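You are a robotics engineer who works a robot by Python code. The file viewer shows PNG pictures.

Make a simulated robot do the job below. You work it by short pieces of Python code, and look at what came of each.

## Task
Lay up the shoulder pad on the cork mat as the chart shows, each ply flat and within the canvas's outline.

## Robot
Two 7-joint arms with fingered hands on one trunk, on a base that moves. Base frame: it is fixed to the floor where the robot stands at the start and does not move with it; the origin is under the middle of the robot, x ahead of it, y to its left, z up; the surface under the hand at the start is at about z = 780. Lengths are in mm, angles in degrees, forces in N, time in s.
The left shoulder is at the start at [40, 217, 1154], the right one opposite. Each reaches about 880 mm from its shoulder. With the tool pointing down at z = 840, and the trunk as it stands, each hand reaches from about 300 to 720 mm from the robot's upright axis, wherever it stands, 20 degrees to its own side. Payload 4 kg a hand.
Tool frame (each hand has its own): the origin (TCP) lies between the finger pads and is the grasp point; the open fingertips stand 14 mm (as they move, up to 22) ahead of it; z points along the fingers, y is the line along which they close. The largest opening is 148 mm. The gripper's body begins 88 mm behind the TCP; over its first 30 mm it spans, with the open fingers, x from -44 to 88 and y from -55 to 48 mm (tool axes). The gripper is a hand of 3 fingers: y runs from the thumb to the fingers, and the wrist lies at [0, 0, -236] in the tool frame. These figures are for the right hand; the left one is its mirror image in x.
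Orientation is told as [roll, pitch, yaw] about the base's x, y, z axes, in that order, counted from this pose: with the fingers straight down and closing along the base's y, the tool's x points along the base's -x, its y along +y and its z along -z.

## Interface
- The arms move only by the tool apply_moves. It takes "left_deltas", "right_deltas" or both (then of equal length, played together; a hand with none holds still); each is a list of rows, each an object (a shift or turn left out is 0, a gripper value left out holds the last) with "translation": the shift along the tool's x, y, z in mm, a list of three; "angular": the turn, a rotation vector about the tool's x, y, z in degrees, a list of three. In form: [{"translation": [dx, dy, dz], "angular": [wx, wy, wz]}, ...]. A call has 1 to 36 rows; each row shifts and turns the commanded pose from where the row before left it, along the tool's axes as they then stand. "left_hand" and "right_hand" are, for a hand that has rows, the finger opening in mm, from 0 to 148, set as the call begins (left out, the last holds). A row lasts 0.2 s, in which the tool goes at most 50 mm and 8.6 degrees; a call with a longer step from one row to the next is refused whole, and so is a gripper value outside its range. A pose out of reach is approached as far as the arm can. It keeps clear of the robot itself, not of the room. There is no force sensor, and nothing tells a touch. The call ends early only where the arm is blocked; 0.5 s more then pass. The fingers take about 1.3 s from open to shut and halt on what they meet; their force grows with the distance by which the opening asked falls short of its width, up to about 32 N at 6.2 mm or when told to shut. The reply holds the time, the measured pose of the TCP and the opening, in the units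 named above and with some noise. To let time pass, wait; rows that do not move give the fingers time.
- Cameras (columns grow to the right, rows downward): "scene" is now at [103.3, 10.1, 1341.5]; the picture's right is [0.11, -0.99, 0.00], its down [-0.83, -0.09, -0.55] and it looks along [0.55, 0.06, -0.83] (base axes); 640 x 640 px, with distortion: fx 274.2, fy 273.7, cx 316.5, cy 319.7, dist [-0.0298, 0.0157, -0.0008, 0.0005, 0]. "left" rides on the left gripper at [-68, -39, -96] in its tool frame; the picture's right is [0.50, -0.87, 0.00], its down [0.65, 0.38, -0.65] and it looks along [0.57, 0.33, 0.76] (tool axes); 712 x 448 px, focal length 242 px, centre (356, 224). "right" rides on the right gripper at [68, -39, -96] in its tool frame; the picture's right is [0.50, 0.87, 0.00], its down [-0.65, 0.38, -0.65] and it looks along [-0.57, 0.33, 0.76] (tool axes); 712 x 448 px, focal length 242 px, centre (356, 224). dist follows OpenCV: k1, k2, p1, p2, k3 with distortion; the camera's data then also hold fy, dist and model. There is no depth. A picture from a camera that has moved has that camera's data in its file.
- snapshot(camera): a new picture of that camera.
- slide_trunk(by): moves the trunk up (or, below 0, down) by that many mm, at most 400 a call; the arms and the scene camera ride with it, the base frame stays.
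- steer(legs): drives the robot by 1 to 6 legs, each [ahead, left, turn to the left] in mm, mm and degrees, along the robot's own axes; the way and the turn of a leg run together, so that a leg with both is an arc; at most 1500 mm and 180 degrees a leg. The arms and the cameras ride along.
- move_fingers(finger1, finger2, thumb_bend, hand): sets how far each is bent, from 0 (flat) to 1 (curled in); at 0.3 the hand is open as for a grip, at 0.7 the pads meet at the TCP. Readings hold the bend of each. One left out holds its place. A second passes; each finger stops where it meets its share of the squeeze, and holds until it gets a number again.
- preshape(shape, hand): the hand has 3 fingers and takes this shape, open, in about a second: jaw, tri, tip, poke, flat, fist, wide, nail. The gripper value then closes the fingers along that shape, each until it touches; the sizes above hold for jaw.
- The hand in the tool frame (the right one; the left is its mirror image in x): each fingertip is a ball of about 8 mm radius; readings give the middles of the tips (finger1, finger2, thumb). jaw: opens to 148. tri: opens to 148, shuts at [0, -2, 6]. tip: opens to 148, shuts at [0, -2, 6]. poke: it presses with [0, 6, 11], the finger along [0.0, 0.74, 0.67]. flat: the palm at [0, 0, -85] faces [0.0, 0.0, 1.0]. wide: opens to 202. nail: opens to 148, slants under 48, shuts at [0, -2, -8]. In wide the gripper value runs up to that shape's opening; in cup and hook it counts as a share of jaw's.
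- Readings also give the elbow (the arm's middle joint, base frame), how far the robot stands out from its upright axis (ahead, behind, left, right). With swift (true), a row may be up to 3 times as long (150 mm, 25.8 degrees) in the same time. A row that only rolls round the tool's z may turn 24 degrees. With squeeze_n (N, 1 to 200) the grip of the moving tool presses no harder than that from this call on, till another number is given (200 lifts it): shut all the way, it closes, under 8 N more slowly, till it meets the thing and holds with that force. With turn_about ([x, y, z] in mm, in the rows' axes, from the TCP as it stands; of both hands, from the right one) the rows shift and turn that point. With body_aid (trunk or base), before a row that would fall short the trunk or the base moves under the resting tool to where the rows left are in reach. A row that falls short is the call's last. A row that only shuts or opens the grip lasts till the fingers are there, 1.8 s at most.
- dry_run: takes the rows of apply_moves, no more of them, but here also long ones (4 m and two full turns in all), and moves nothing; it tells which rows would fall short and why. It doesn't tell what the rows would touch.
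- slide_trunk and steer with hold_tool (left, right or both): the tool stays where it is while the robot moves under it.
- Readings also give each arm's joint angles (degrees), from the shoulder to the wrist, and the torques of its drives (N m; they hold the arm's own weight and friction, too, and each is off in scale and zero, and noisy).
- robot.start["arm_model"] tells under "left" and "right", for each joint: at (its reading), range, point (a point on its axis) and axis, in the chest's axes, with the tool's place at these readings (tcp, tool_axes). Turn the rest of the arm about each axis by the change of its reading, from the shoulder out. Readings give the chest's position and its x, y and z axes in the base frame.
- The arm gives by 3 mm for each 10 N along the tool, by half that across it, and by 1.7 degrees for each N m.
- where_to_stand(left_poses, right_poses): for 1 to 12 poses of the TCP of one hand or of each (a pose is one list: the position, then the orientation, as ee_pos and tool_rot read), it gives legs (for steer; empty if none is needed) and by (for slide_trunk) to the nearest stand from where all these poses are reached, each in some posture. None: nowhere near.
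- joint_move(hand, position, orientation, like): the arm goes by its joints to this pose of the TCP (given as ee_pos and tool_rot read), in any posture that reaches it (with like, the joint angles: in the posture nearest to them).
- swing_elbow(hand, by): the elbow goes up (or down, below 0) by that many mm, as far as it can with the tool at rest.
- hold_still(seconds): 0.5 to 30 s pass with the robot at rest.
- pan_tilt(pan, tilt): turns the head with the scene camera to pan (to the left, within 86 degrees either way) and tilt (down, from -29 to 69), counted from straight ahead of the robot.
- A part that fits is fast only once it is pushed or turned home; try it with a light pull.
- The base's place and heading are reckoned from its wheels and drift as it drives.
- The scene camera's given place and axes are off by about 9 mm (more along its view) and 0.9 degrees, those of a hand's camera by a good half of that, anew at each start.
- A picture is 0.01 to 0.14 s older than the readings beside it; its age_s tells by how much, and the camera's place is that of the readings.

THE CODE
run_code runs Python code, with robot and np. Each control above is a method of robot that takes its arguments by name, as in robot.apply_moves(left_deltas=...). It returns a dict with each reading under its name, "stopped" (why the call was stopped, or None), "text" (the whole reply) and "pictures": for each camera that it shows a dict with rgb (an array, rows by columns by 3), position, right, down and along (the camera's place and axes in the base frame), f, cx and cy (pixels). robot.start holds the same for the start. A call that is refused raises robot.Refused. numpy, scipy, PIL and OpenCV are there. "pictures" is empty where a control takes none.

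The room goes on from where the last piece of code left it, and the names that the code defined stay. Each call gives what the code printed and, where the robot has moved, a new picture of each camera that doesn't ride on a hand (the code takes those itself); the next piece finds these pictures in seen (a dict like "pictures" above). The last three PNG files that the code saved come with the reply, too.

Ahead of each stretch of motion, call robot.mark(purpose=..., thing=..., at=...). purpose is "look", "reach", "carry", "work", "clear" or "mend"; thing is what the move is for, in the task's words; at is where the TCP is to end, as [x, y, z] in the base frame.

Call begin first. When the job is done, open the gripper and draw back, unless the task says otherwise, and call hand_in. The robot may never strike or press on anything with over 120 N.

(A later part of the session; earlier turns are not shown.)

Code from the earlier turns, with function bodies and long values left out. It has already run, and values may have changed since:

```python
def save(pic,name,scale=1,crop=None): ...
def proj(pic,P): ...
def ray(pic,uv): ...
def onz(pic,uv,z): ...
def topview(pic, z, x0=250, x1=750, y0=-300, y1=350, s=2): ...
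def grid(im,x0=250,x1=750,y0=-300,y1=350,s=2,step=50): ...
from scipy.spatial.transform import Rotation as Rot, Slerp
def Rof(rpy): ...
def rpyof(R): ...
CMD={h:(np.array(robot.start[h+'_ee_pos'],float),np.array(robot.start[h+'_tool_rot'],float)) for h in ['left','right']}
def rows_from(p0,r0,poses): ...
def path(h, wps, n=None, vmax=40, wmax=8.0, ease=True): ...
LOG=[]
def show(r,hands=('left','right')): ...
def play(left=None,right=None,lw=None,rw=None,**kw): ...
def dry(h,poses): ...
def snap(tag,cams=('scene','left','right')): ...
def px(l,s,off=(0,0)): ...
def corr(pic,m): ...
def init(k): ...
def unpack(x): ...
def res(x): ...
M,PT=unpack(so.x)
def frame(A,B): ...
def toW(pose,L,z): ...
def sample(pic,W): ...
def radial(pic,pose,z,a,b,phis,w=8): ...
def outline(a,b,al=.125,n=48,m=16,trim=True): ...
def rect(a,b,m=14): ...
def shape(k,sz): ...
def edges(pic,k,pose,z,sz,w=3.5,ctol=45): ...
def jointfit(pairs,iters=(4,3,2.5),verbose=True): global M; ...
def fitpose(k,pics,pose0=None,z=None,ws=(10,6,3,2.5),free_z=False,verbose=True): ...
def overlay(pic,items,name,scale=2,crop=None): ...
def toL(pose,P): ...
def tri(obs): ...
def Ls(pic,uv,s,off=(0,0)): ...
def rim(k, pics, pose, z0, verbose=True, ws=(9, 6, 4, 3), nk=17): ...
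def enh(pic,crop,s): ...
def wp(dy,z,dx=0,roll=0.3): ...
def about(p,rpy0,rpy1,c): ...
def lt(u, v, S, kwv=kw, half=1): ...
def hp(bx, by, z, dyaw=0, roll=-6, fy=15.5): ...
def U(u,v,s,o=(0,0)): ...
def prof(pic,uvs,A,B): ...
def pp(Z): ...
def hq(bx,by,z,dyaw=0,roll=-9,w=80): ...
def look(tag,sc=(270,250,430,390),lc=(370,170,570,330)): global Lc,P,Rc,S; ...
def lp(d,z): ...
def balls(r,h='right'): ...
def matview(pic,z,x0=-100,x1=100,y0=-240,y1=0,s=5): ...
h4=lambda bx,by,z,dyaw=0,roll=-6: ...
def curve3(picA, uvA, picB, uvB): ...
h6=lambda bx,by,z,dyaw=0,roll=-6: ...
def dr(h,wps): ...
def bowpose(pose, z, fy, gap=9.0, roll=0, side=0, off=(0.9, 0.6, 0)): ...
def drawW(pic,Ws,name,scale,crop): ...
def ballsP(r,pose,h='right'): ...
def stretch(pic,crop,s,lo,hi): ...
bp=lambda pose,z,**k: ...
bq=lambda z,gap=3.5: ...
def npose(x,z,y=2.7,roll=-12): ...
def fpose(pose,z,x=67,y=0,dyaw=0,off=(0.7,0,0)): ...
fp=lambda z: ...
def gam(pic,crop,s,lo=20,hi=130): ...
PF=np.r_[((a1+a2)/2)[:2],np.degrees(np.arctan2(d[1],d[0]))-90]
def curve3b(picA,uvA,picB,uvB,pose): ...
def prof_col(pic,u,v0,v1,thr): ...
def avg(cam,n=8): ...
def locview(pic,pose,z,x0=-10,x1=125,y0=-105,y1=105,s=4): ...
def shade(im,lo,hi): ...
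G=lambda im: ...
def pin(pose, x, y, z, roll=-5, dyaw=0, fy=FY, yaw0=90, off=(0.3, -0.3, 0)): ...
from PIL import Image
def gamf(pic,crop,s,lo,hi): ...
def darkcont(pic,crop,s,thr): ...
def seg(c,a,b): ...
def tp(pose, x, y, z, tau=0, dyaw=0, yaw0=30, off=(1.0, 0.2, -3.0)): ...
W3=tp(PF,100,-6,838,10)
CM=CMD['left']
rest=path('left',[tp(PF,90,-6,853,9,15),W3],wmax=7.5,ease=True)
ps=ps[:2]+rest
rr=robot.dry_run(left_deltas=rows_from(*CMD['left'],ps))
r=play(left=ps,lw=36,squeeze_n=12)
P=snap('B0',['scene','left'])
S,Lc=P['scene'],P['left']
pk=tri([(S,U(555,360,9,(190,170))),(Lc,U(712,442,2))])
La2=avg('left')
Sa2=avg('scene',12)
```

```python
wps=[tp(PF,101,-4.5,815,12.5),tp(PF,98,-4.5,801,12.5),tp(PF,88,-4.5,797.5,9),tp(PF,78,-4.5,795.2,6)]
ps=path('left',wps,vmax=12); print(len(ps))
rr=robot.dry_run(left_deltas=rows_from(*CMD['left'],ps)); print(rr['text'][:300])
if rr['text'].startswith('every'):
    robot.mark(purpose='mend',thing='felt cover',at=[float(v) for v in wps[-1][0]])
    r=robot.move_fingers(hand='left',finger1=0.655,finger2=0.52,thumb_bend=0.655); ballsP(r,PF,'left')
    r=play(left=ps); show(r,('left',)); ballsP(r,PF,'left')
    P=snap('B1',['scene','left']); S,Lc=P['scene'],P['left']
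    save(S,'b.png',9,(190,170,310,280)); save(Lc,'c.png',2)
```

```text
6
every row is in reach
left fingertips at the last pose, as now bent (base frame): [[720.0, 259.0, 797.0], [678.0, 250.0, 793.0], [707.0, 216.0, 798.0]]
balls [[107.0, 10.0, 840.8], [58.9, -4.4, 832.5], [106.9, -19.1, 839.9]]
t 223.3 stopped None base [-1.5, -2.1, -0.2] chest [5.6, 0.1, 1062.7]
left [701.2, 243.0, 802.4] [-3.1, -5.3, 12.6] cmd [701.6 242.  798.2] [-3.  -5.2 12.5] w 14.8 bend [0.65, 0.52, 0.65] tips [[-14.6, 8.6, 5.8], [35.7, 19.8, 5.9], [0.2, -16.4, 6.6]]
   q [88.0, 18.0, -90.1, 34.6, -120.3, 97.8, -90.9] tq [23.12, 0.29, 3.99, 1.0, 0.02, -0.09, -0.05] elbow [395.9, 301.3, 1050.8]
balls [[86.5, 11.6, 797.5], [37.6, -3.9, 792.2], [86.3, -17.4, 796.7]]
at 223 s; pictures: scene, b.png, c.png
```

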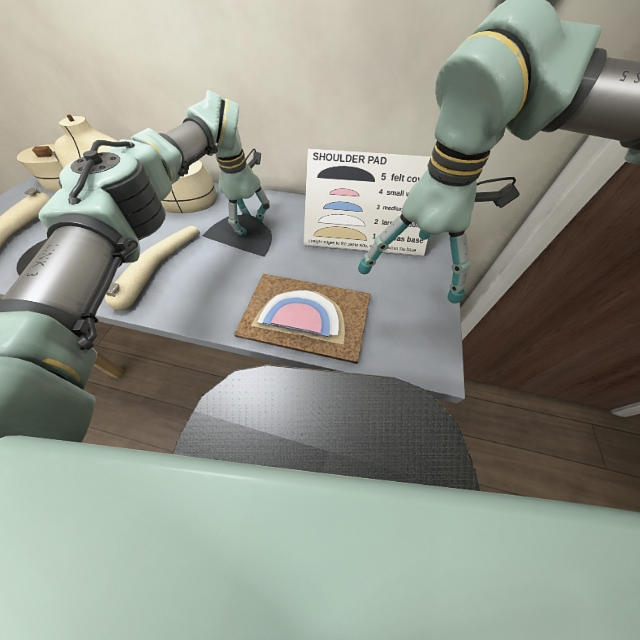

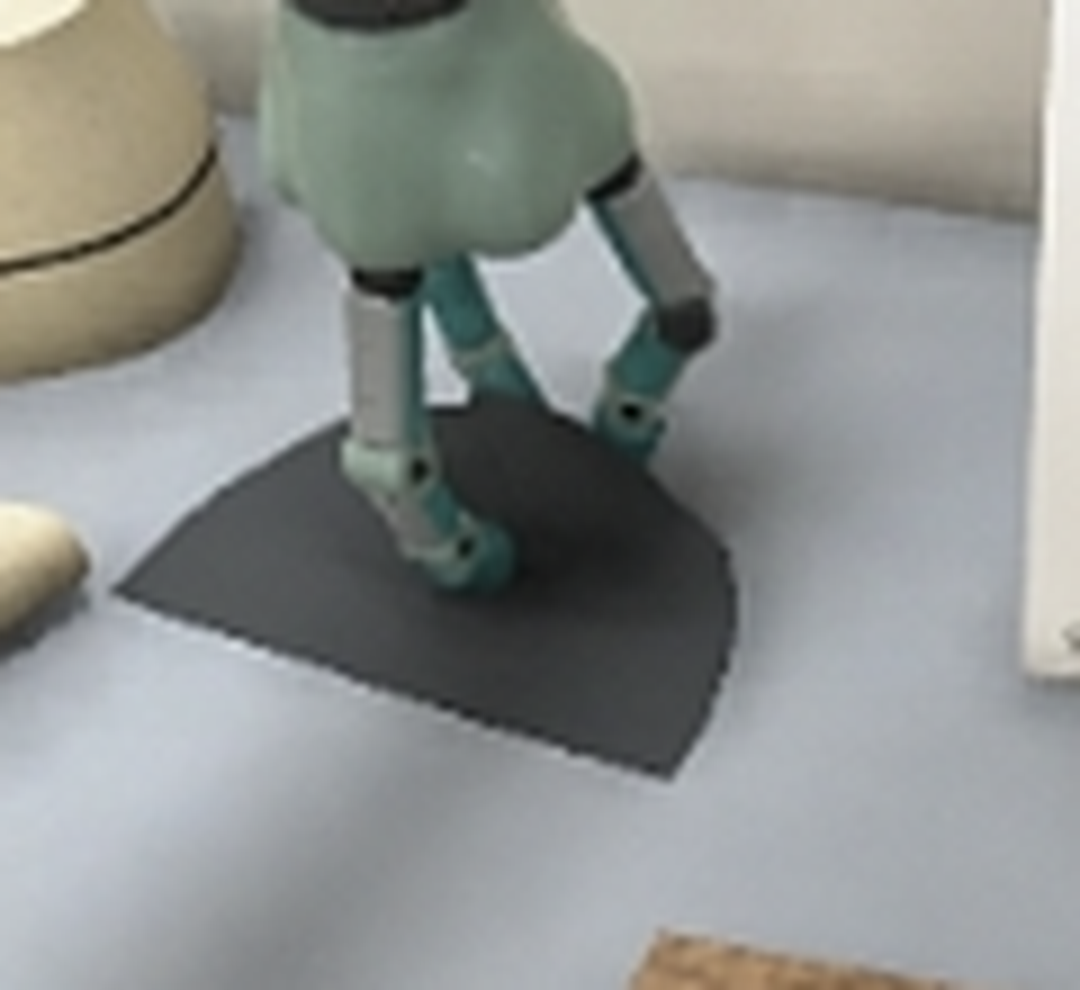

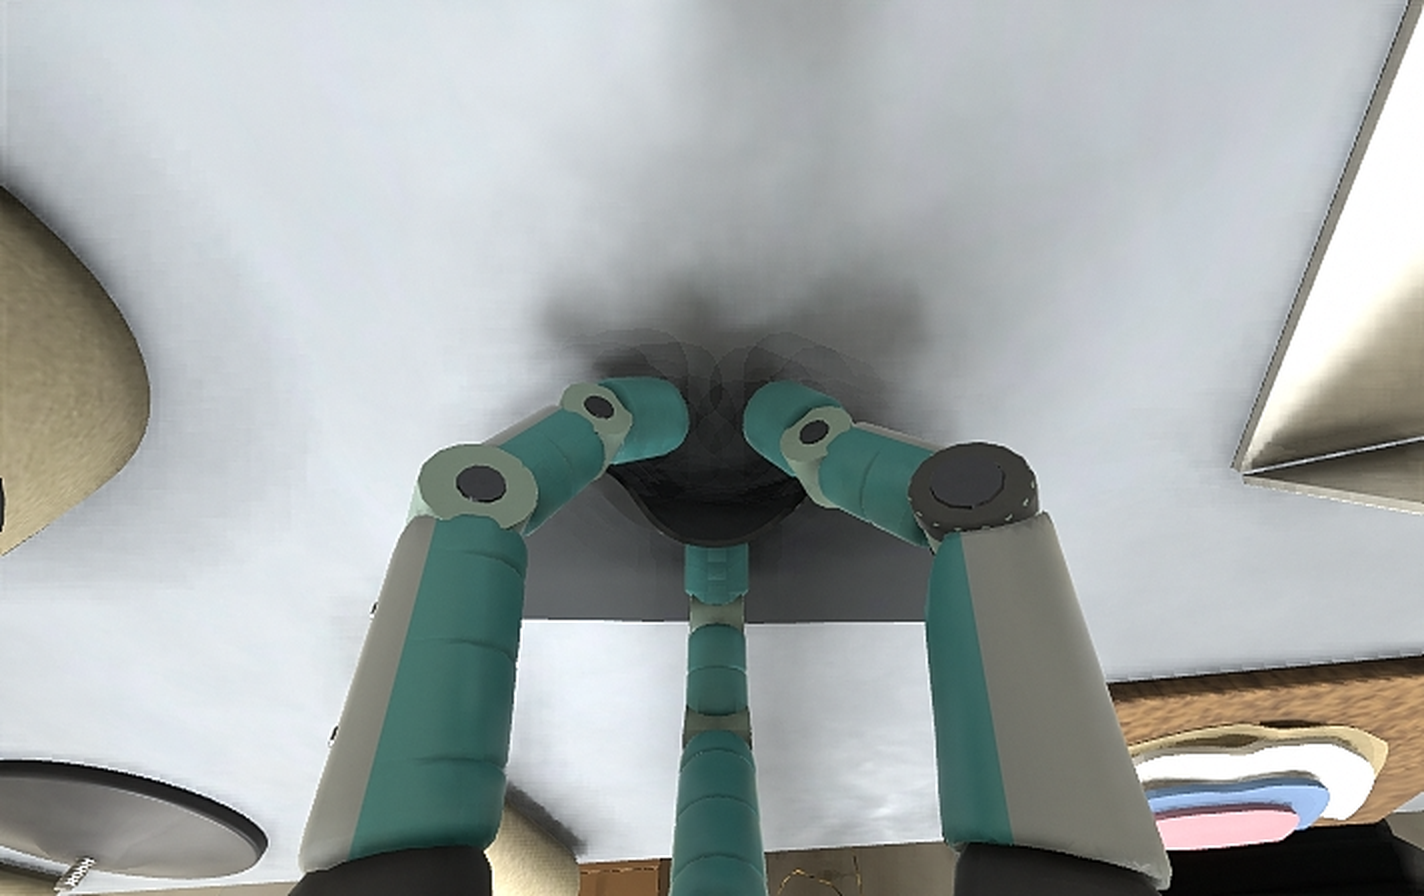

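```python
r=robot.move_fingers(hand='left',finger2=0.66); LOG.append(r); show(r,('left',)); ballsP(r,PF,'left')
P=snap('B2',['scene','left']); S,Lc=P['scene'],P['left']
save(S,'b.png',9,(190,170,310,280)); save(Lc,'c.png',2)
```

```text
t 224.7 stopped None base [-1.5, -2.1, -0.2] chest [5.7, -0.0, 1062.7]
left [701.2, 242.9, 802.3] [-3.1, -5.4, 12.6] cmd [701.6 242.  798.2] [-3.  -5.2 12.5] w 14.8 bend [0.65, 0.6, 0.65] tips [[-14.6, 8.6, 5.8], [22.3, 12.5, 7.9], [0.2, -16.4, 6.6]]
   q [88.0, 17.9, -90.1, 34.5, -120.3, 97.9, -90.9] tq [23.12, 0.18, 4.21, 1.1, 0.03, -0.15, -0.02] elbow [397.3, 300.4, 1052.6]
balls [[86.5, 11.5, 797.4], [53.0, -3.6, 791.7], [86.3, -17.5, 796.6]]
at 225 s; pictures: scene, b.png, c.png
```

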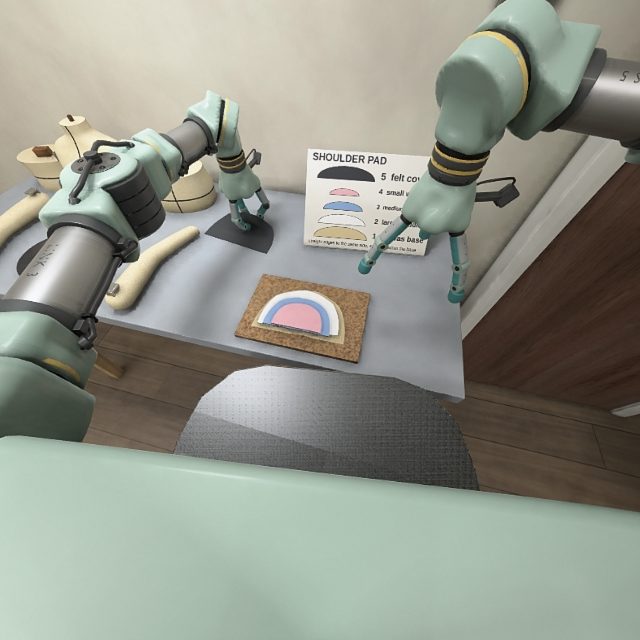

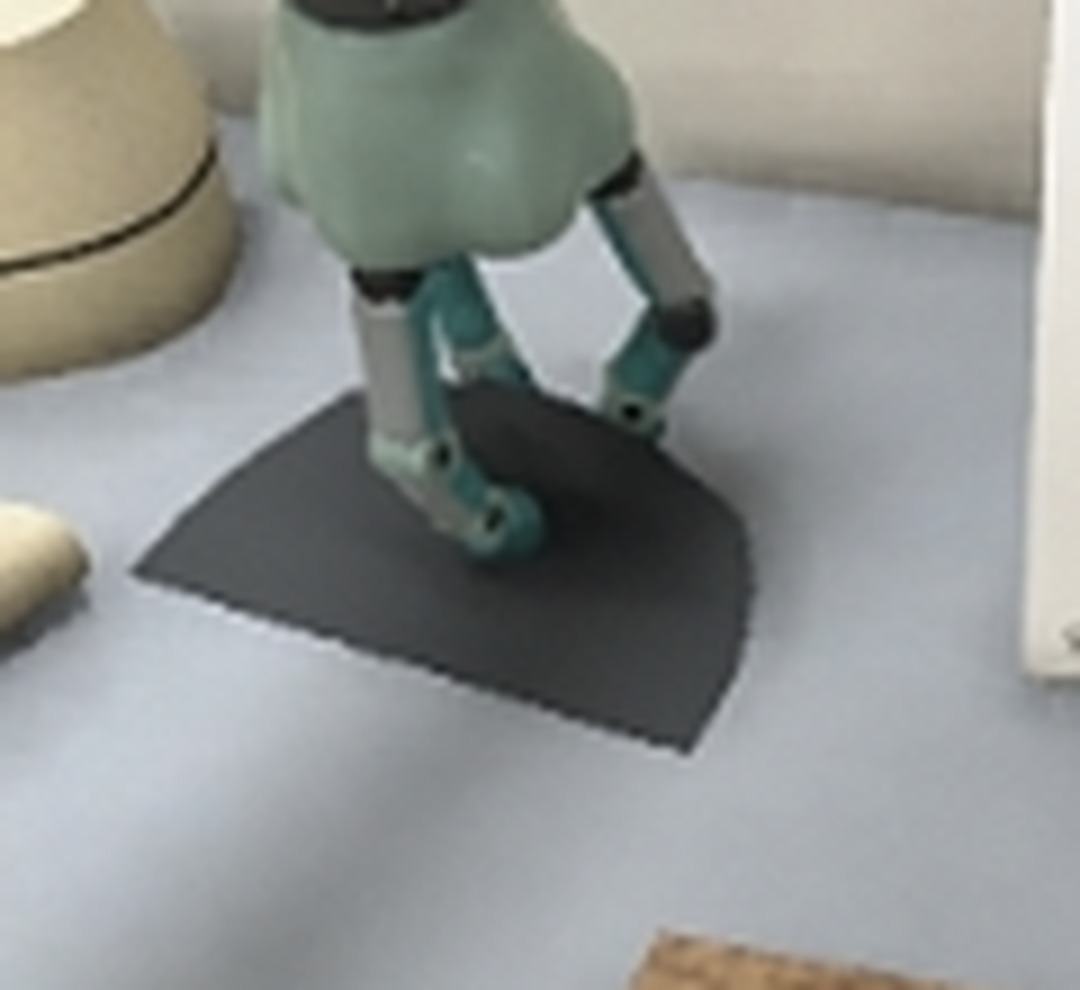

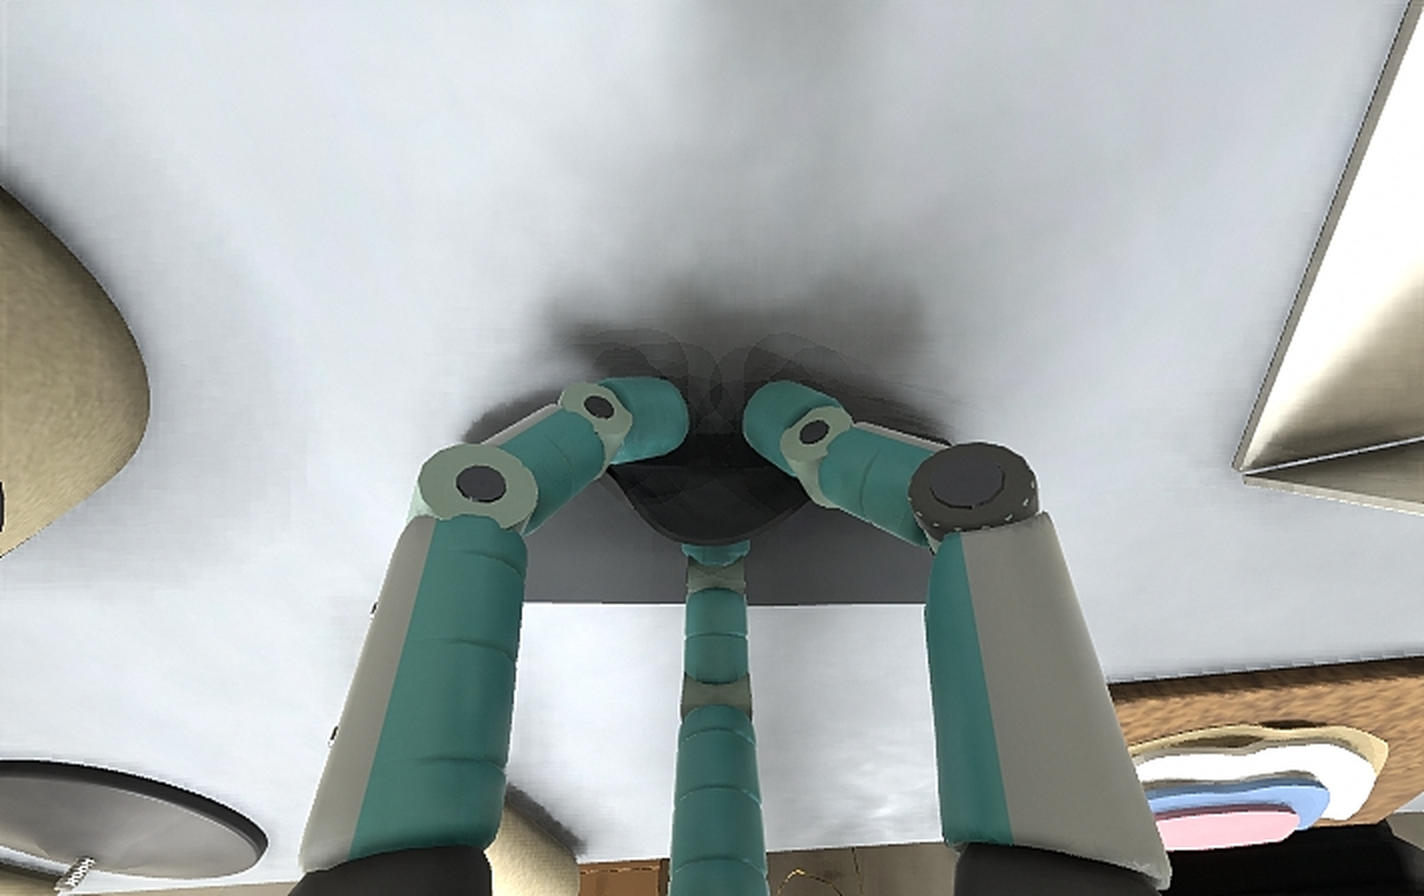

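```python
print(LOG[-1]['text'])
rd=P['left']['read']; print(rd['time'],rd['left_bend'],rd['left_fingertips'],rd['left_width'])
for (a,b) in [((133,572),None),((690,753),None)]:
    p=onz(corr(S,M['scene']),U(*a,9,(190,170)),782.5)[0]; print(toL(PF,p).round(1))
```

```text
time: 224.7
left_ee_pos: [701.2, 242.9, 802.3]
left_tool_rot: [-3.1, -5.4, 12.6]
left_width: 14.8
left_shape: fingers
left_bend: [0.65, 0.6, 0.65]
left_fingertips: [[-14.6, 8.6, 5.8], [22.3, 12.5, 7.9], [0.2, -16.4, 6.6]]
left_joint angles: [88.0, 17.9, -90.1, 34.5, -120.3, 97.9, -90.9]
left_joint torques: [23.12, 0.18, 4.21, 1.1, 0.03, -0.15, -0.02]
left_elbow: [397.3, 300.4, 1052.6]
right_ee_pos: [438.5, -124.4, 936.6]
right_tool_rot: [-0.1, 0.0, 71.8]
right_width: 147.1
right_shape: jaw
right_bend: [0.3, 0.3, 0.3]
right_fingertips: [[70.9, 40.4, 6.4], [-71.4, 40.5, 5.9], [-0.4, -82.0, 5.8]]
right_joint angles: [104.0, 33.1, -87.3, 111.5, -114.7, 116.8, 58.4]
right_joint torques: [17.7, -0.74, 8.65, -0.14, -0.01, -0.2, 0.18]
right_elbow: [352.3, -388.1, 1143.2]
trunk travel left (down, up): [-235.0, 271.0]
robot x, y, heading: [-1.5, -2.1, -0.2]
stands out: [791.0, 276.0, 362.0, 453.0]
chest position: [5.7, -0.0, 1062.7]
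chest axes: [[1.0, 0.0, -0.0053], [0.0, 1.0, 0.0], [0.0053, 0.0, 1.0]]
head pan, tilt: [6.1, 56.2]
Traceback (most recent call last):
  File "code140", line 2, in <module>
    rd=P['left']['read']; print(rd['time'],rd['left_bend'],rd['left_fingertips'],rd['left_width'])
                                ~~^^^^^^^^
KeyError: 'time'
at 225 s; pictures: none, as the robot has not moved
```

```python
w=tp(PF,71,-4.5,794.8,2.5)
ps=path('left',[w],n=2)
rr=robot.dry_run(left_deltas=rows_from(*CMD['left'],ps)); print(rr['text'][:300])
if rr['text'].startswith('every'):
    r=play(left=ps); show(r,('left',)); ballsP(r,PF,'left')
    P=snap('B3',['scene','left']); S,Lc=P['scene'],P['left']
    save(S,'b.png',9,(190,170,310,280)); save(Lc,'c.png',2)
```

```text
every row is in reach
left fingertips at the last pose, as now bent (base frame): [[708.0, 256.0, 796.0], [680.0, 249.0, 795.0], [699.0, 227.0, 797.0]]
t 226.6 stopped None base [-1.5, -2.1, -0.2] chest [5.8, -0.3, 1062.7]
left [695.7, 245.0, 801.2] [-1.4, -2.0, 12.5] cmd [695.3 244.  797.8] [-1.3 -2.2 12.4] w 15.1 bend [0.65, 0.66, 0.65] tips [[-14.6, 8.6, 5.8], [14.5, 8.0, 5.7], [-0.4, -17.5, 4.8]]
   q [88.5, 13.1, -92.4, 23.6, -119.5, 102.4, -99.0] tq [24.12, -0.06, 2.86, 0.78, -0.02, 0.03, 0.01] elbow [402.8, 272.0, 1052.9]
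balls [[80.3, 11.8, 795.7], [55.4, -3.3, 794.8], [81.0, -17.9, 796.8]]
at 227 s; pictures: scene, b.png, c.png
```

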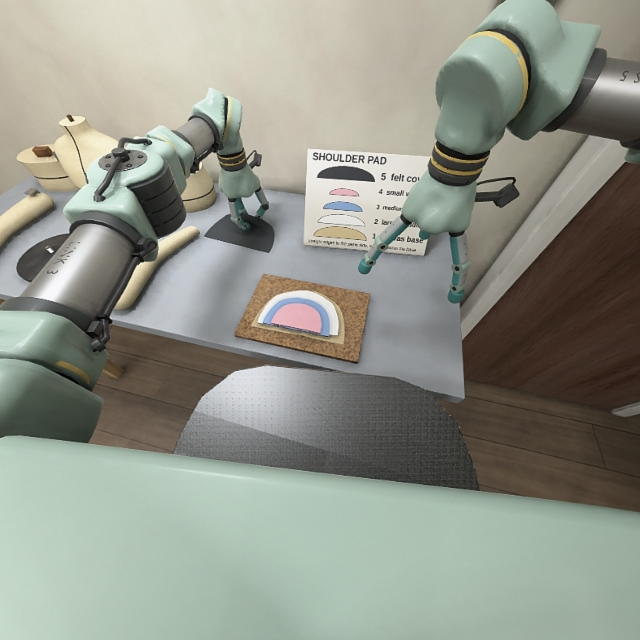

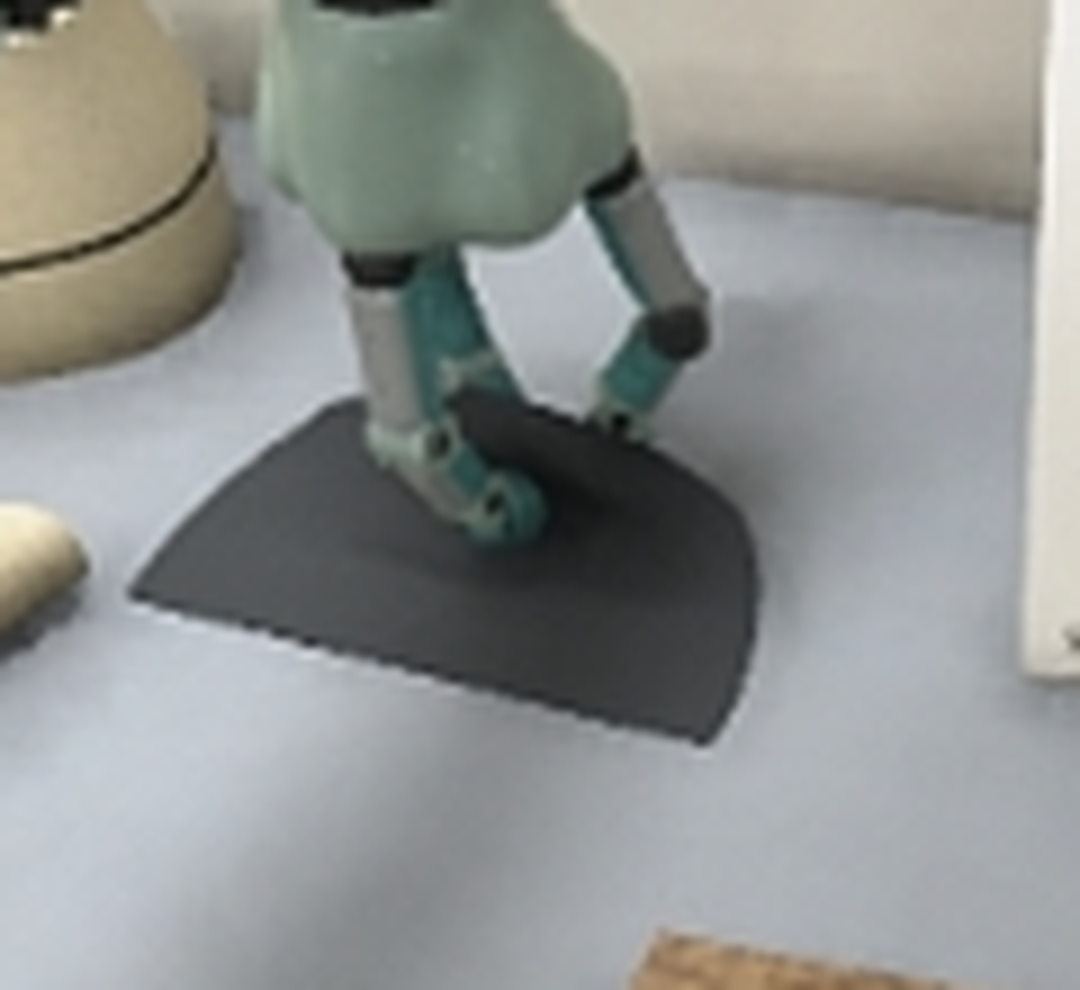

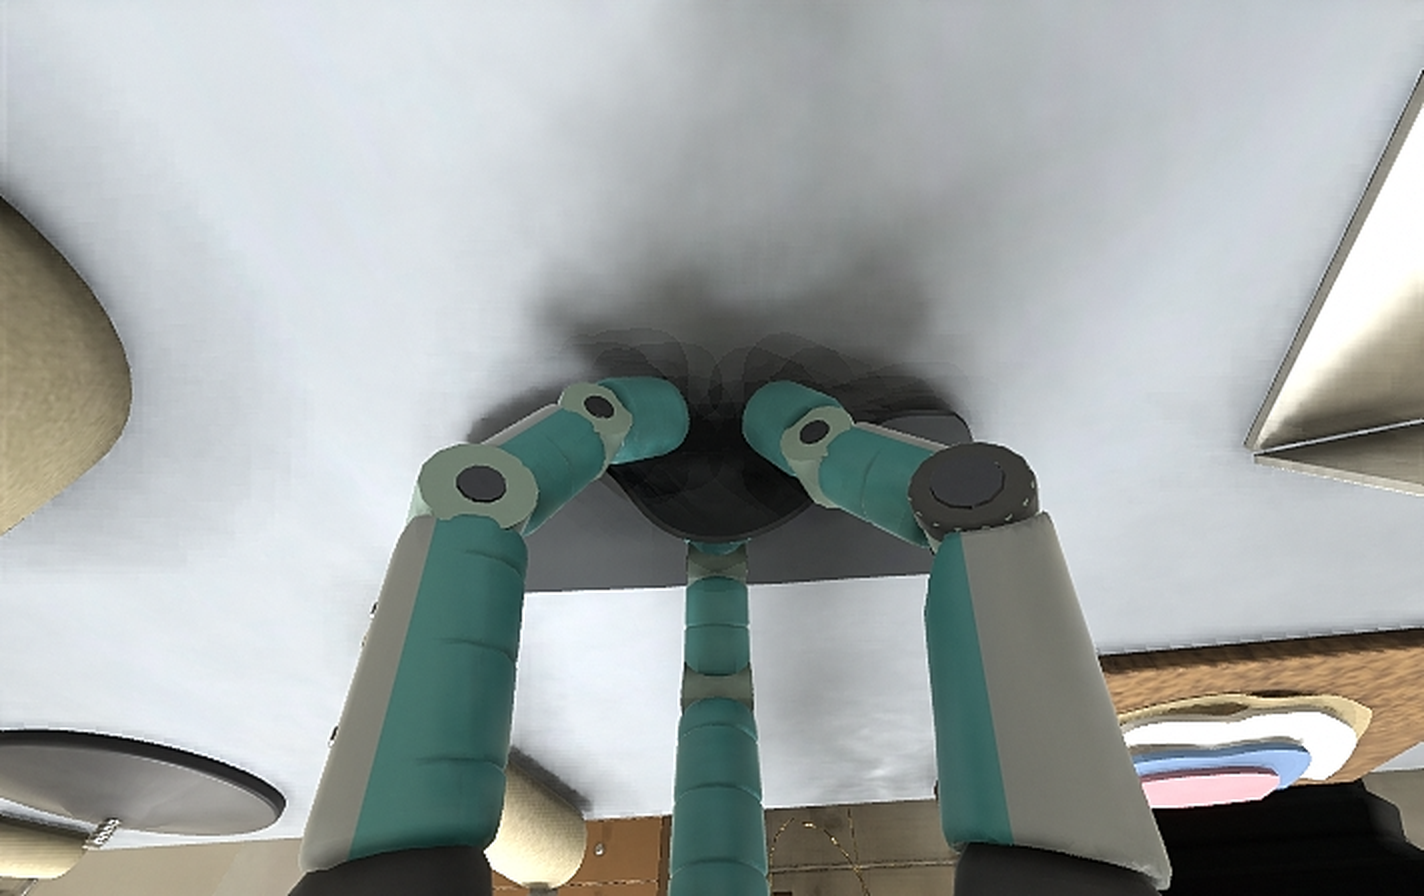

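```python
r=robot.move_fingers(hand='left',finger1=0.695,finger2=0.695,thumb_bend=0.695); LOG.append(r); show(r,('left',)); ballsP(r,PF,'left')
P=snap('B4',['scene','left']); S,Lc=P['scene'],P['left']
save(S,'b.png',9,(190,170,310,280)); save(Lc,'c.png',2)
La=avg('left',4); Image.fromarray(gamf(La,(240,160,470,330),5,15,115)).save('a.png')
```

```text
t 227.7 stopped None base [-1.5, -2.1, -0.2] chest [5.7, -0.1, 1062.7]
left [695.5, 245.1, 801.1] [-1.4, -2.0, 12.5] cmd [695.3 244.  797.8] [-1.3 -2.2 12.4] w 3.0 bend [0.69, 0.68, 0.69] tips [[-8.9, 4.2, 5.9], [9.7, 5.6, 7.6], [0.1, -10.1, 5.8]]
   q [88.5, 13.1, -92.4, 23.7, -119.5, 102.4, -99.0] tq [23.81, 0.19, 2.9, 0.51, 0.03, 0.01, -0.04] elbow [402.8, 272.0, 1052.9]
balls [[77.3, 5.2, 795.4], [60.6, -2.9, 793.0], [76.7, -11.7, 795.5]]
at 228 s; pictures: scene, b.png, c.png, a.png
```

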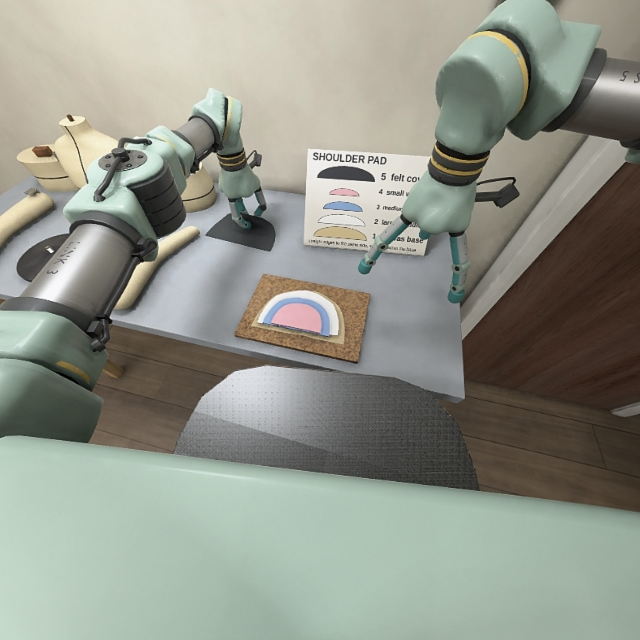

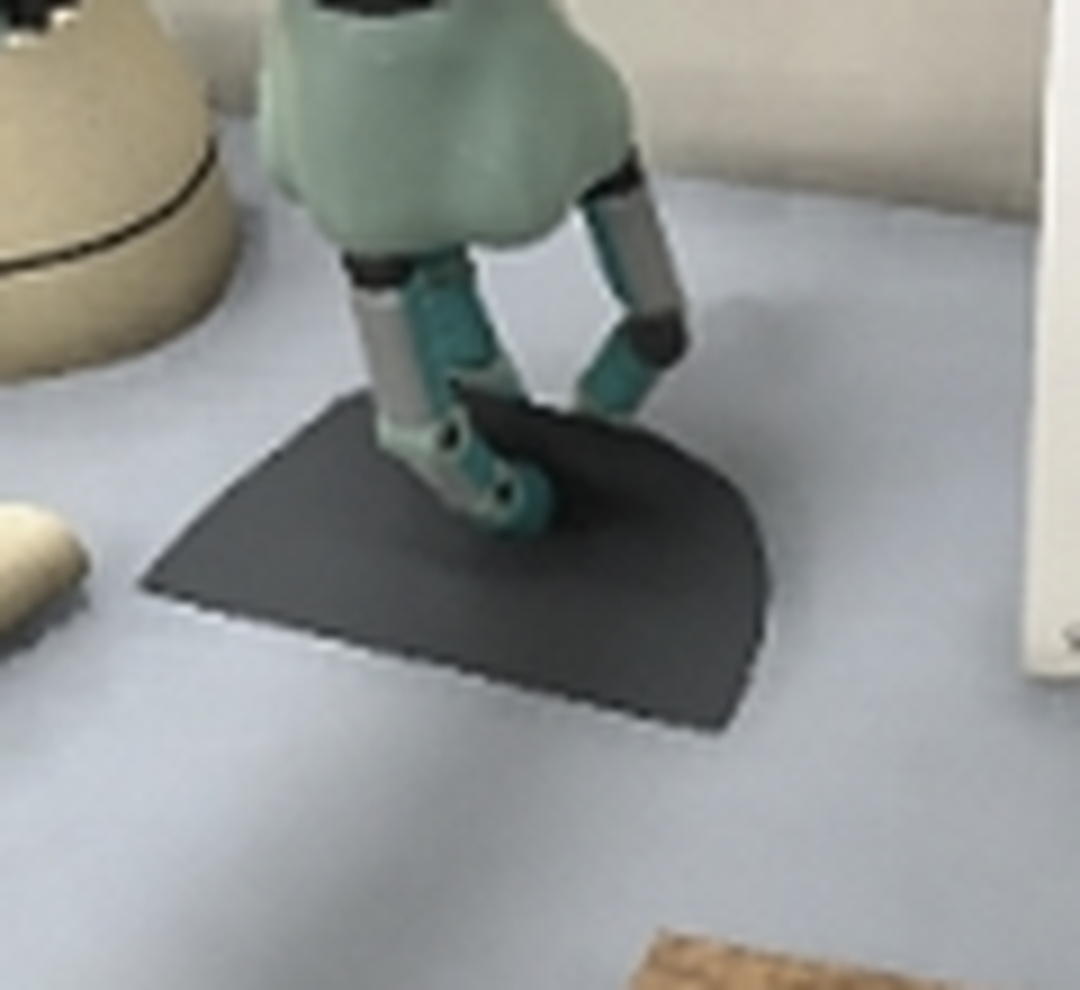

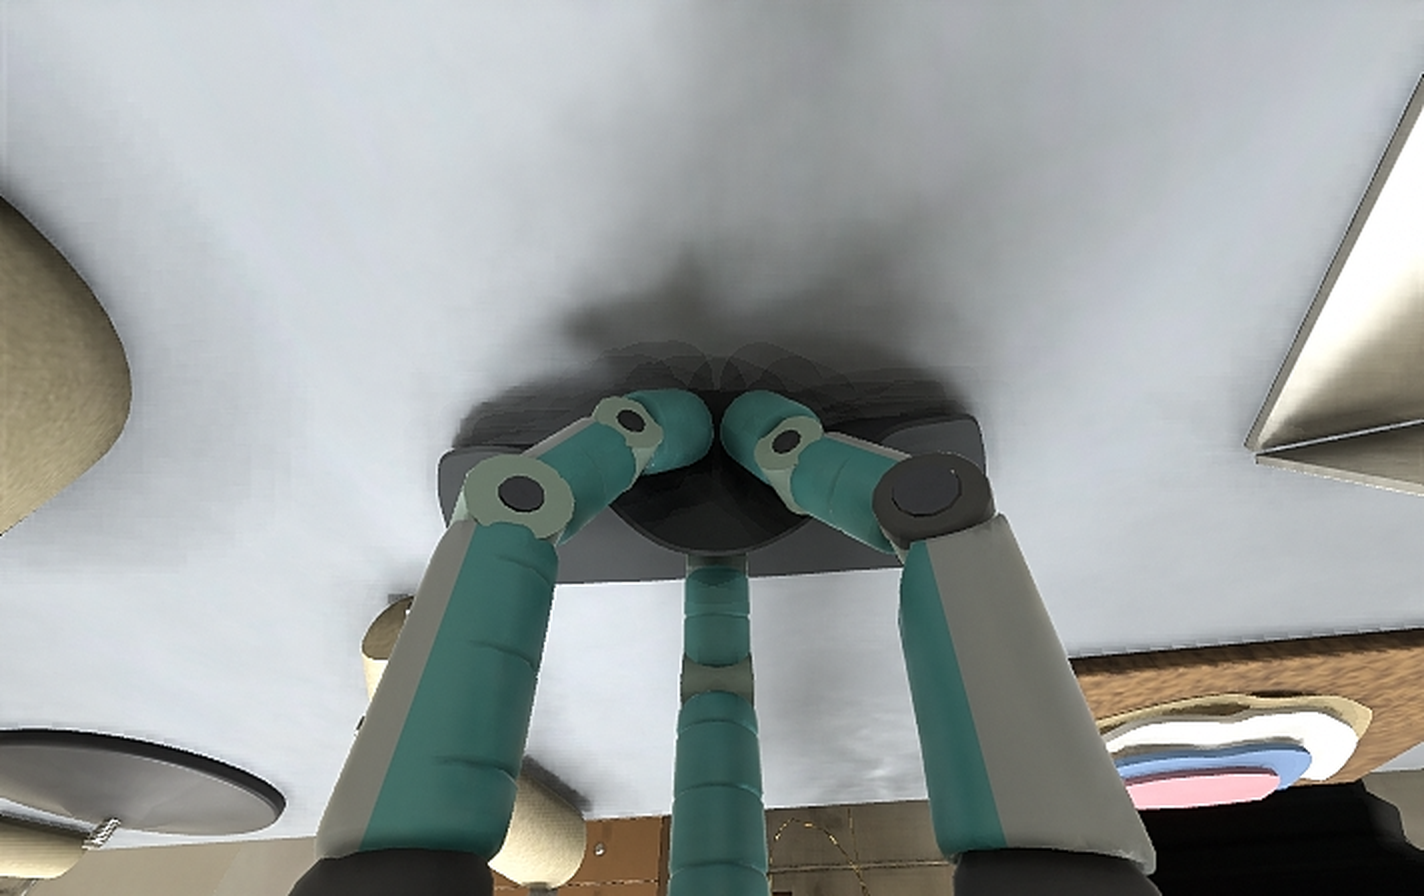

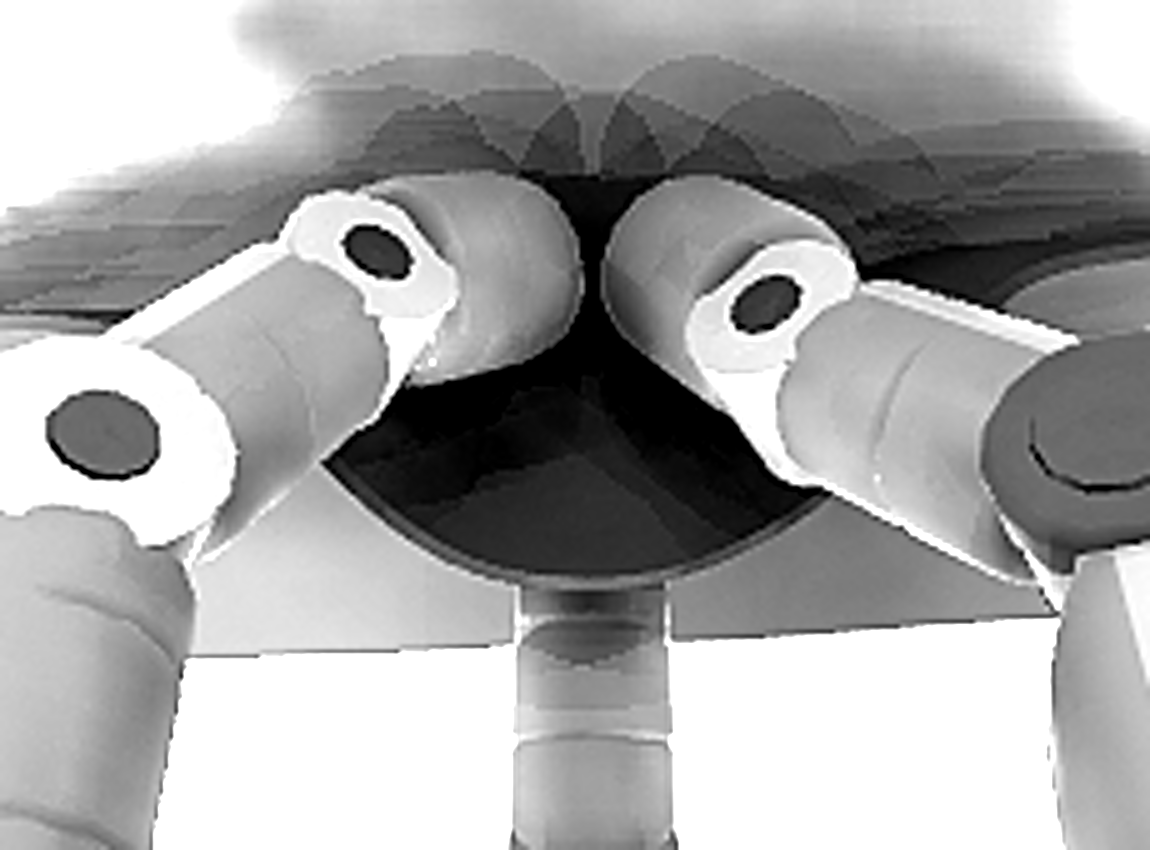

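```python
for a in [(138,583),(722,735)]:
    p=onz(corr(S,M['scene']),U(*a,9,(190,170)),782.5)[0]; print(toL(PF,p).round(1))
wps=[tp(PF,68,-4.5,815,6),tp(PF,58,-4.5,845,20),tp(PF,40,-4.5,866,38),tp(PF,25,-4.5,870,48)]
ps=path('left',wps,vmax=14,wmax=6); print(len(ps))
rr=robot.dry_run(left_deltas=rows_from(*CMD['left'],ps)); print(rr['text'][:300])
if rr['text'].startswith('every'):
    robot.mark(purpose='mend',thing='felt cover',at=[float(v) for v in wps[-1][0]])
    r=play(left=ps); show(r,('left',)); ballsP(r,PF,'left')
    P=snap('B5'); S,Lc,Rc=P['scene'],P['left'],P['right']
    save(S,'b.png',8,(160,160,300,290)); save(Lc,'c.png',2); save(Rc,'a.png',5,(130,220,330,400))
```

```text
[-6.2 89.1]
[   5. -100.]
10
every row is in reach
left fingertips at the last pose, as now bent (base frame): [[657.0, 265.0, 874.0], [645.0, 260.0, 862.0], [651.0, 249.0, 874.0]]
t 230.7 stopped None base [-1.5, -2.1, -0.2] chest [4.7, 1.7, 1064.1]
left [646.8, 260.4, 873.5] [-29.2, -39.9, 23.2] cmd [647.4 259.2 871. ] [-29.  -40.1  23.2] w 2.9 bend [0.69, 0.68, 0.69] tips [[-8.9, 4.2, 5.9], [9.7, 5.6, 7.6], [0.1, -10.1, 5.8]]
   q [72.4, 54.3, -70.3, 104.5, -143.3, 66.4, -41.4] tq [16.96, 2.26, 7.63, 1.59, -0.23, -0.53, -0.07] elbow [268.1, 495.6, 1002.3]
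balls [[28.6, 5.0, 873.7], [18.6, -3.1, 860.1], [28.1, -11.8, 873.3]]
at 231 s; pictures: scene, b.png, c.png, a.png
```

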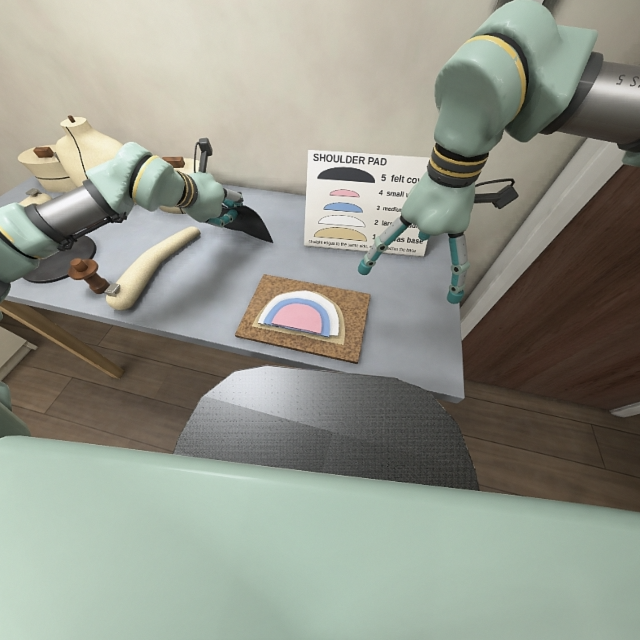

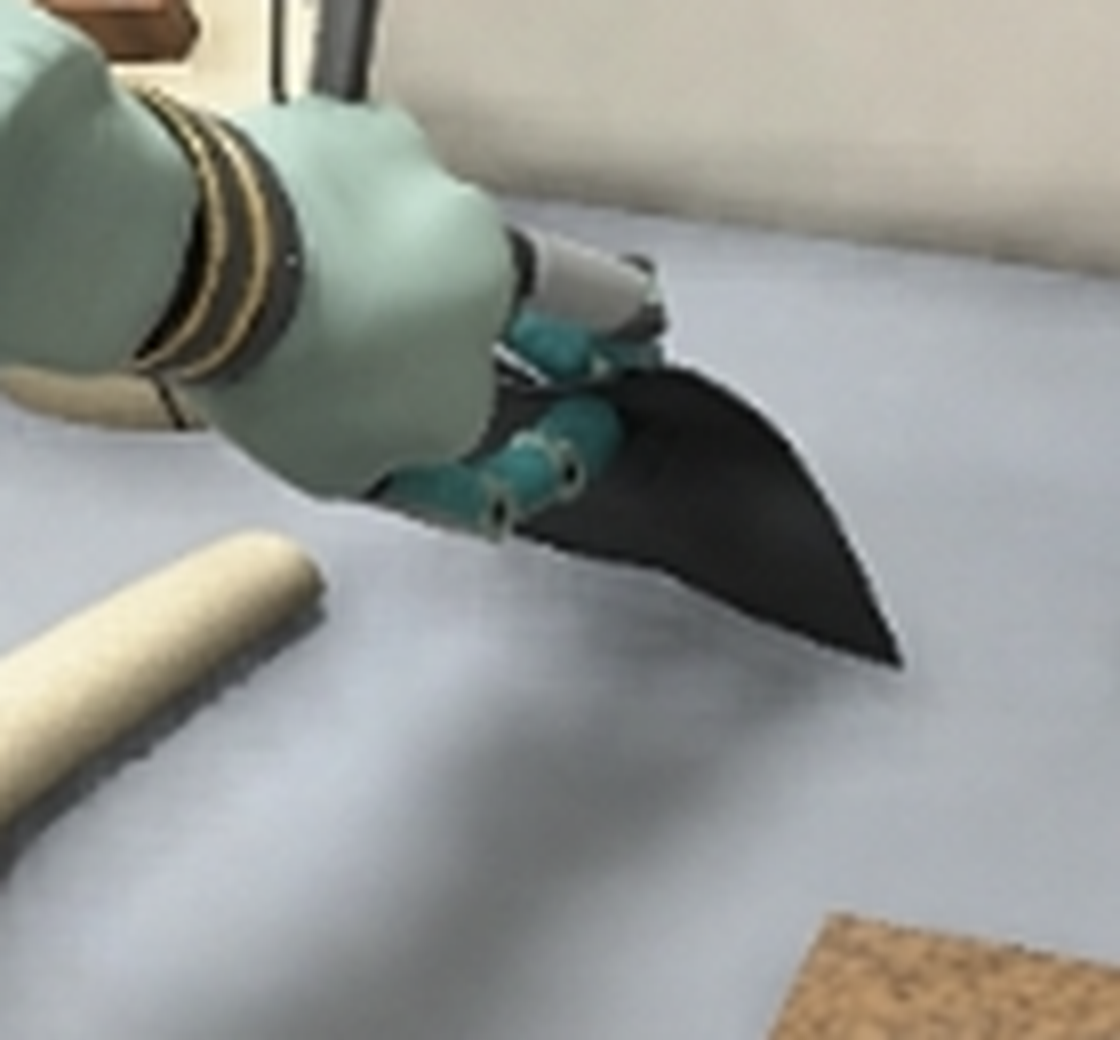

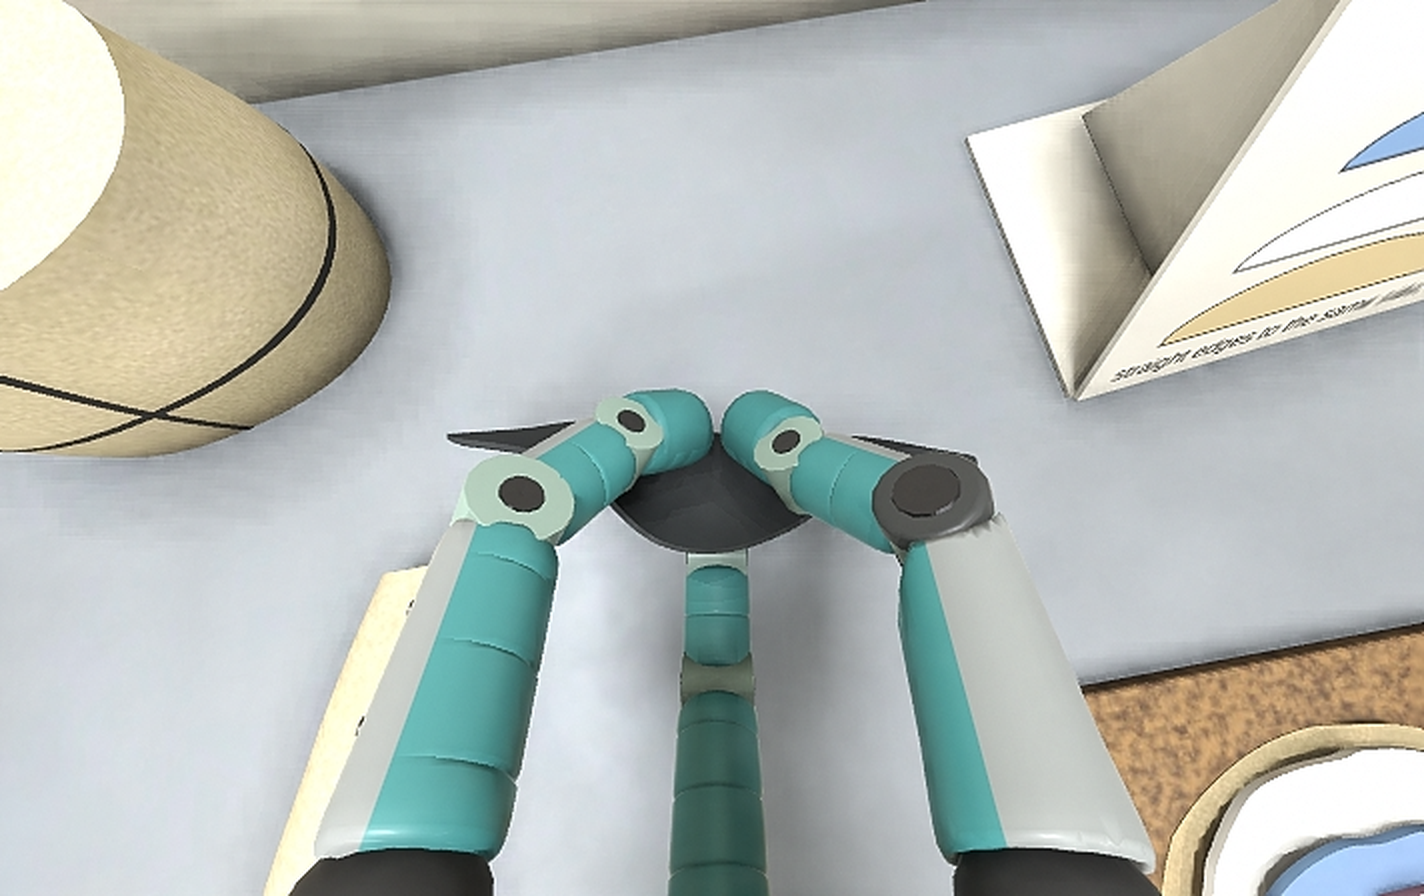

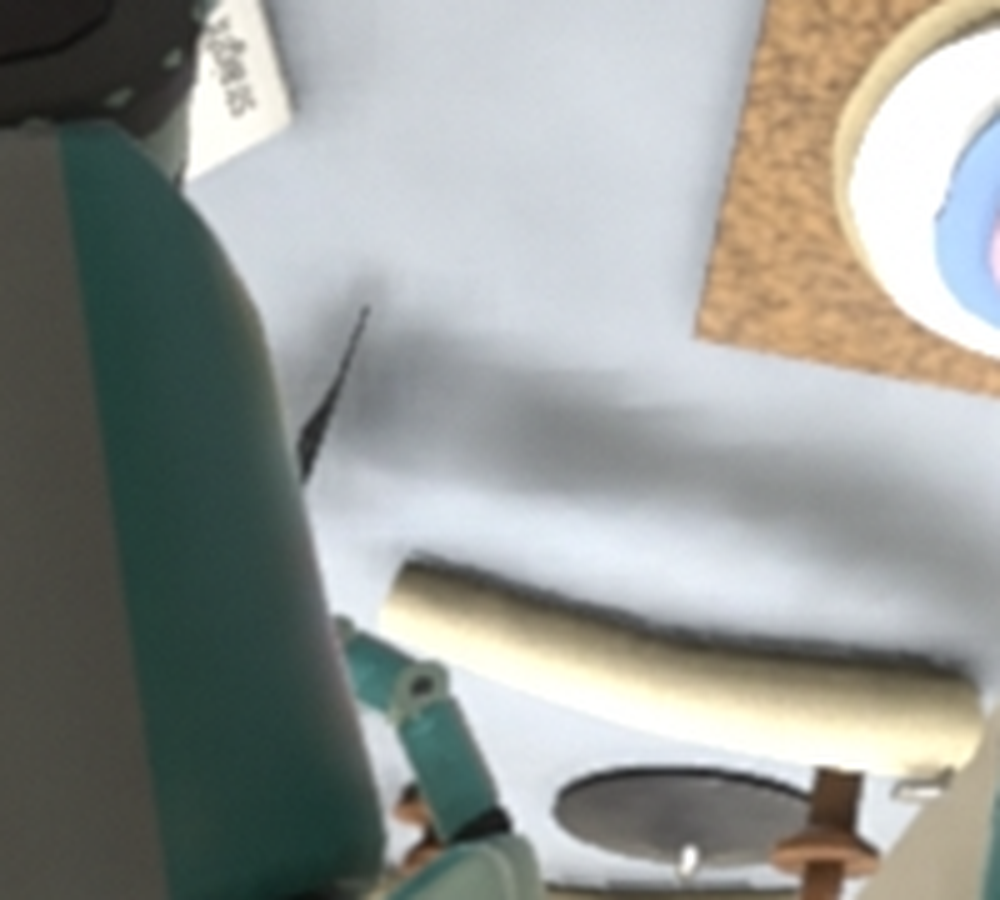

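```python
p=tri([(S,U(903,668,8,(160,160))),(Rc,U(368,305,5,(130,220)))]); print('cornerR',toL(PF,p).round(1),p.round(1))
# straight-edge points on the plane through the corner and pinch
qs=corr(S,M['scene'])
for uv in [(903,668),(780,625),(660,572),(520,533)]:
    d=ray(qs,U(*uv,8,(160,160)))[0]
    print([ (np.r_[toL(PF,qs['position']+d*(z-qs['position'][2])/d[2]),z]).round(0).tolist() for z in (785,795,805)])
ql=corr(Lc,M['left'])
for uv in [(447,437),(975,458)]:
    d=ray(ql,U(*uv,2))[0]
    print([ (np.r_[toL(PF,ql['position']+d*(z-ql['position'][2])/d[2]),z]).round(0).tolist() for z in (790,820,850)])
```

```text
cornerR [ 24.9 -97.3] [622.5 169.2 793.2]
[[33.0, -91.0, 785.0], [24.0, -98.0, 795.0], [14.0, -105.0, 805.0]]
[[36.0, -45.0, 785.0], [26.0, -52.0, 795.0], [16.0, -60.0, 805.0]]
[[43.0, 6.0, 785.0], [33.0, -3.0, 795.0], [23.0, -12.0, 805.0]]
[[42.0, 60.0, 785.0], [32.0, 50.0, 795.0], [22.0, 40.0, 805.0]]
[[39.0, 113.0, 790.0], [35.0, 97.0, 820.0], [30.0, 80.0, 850.0]]
[[31.0, -118.0, 790.0], [27.0, -102.0, 820.0], [24.0, -85.0, 850.0]]
at 231 s; pictures: none, as the robot has not moved
```

```python
wps=[tp(PF,8,-5.5,854,50),tp(PF,-15,-7.5,840,44),tp(PF,-36,-9.5,822,28),tp(PF,-52,-11,805,11),tp(PF,-60,-12,794,0)]
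ps=path('left',wps,vmax=14,wmax=6); print(len(ps))
rr=robot.dry_run(left_deltas=rows_from(*CMD['left'],ps)); print(rr['text'][:300])
if rr['text'].startswith('every'):
    robot.mark(purpose='mend',thing='felt cover',at=[float(v) for v in wps[-1][0]])
    r=play(left=ps); show(r,('left',)); ballsP(r,PF,'left')
    P=snap('B6'); S,Lc,Rc=P['scene'],P['left'],P['right']
    save(S,'b.png',8,(160,170,300,300)); save(Lc,'c.png',2); save(Rc,'a.png',5,(130,220,330,400))
```

```text
12
every row is in reach
left fingertips at the last pose, as now bent (base frame): [[575.0, 283.0, 794.0], [558.0, 279.0, 793.0], [570.0, 267.0, 794.0]]
t 233.8 stopped None base [-1.5, -2.1, -0.2] chest [5.0, 1.2, 1064.1]
left [568.0, 277.3, 800.7] [-0.3, -0.1, 12.4] cmd [568.4 276.4 797. ] [ 0.   0.  12.4] w 2.5 bend [0.69, 0.68, 0.69] tips [[-8.9, 4.2, 5.9], [9.7, 5.6, 7.6], [0.1, -10.1, 5.8]]
   q [87.1, 41.6, -89.7, 82.6, -125.8, 106.2, -70.2] tq [19.79, -0.21, 6.76, 0.61, 0.11, 0.11, -0.09] elbow [330.9, 436.4, 1052.3]
balls [[-54.1, -2.7, 794.8], [-70.9, -10.8, 793.1], [-54.8, -19.6, 795.0]]
at 234 s; pictures: scene, b.png, c.png, a.png
```

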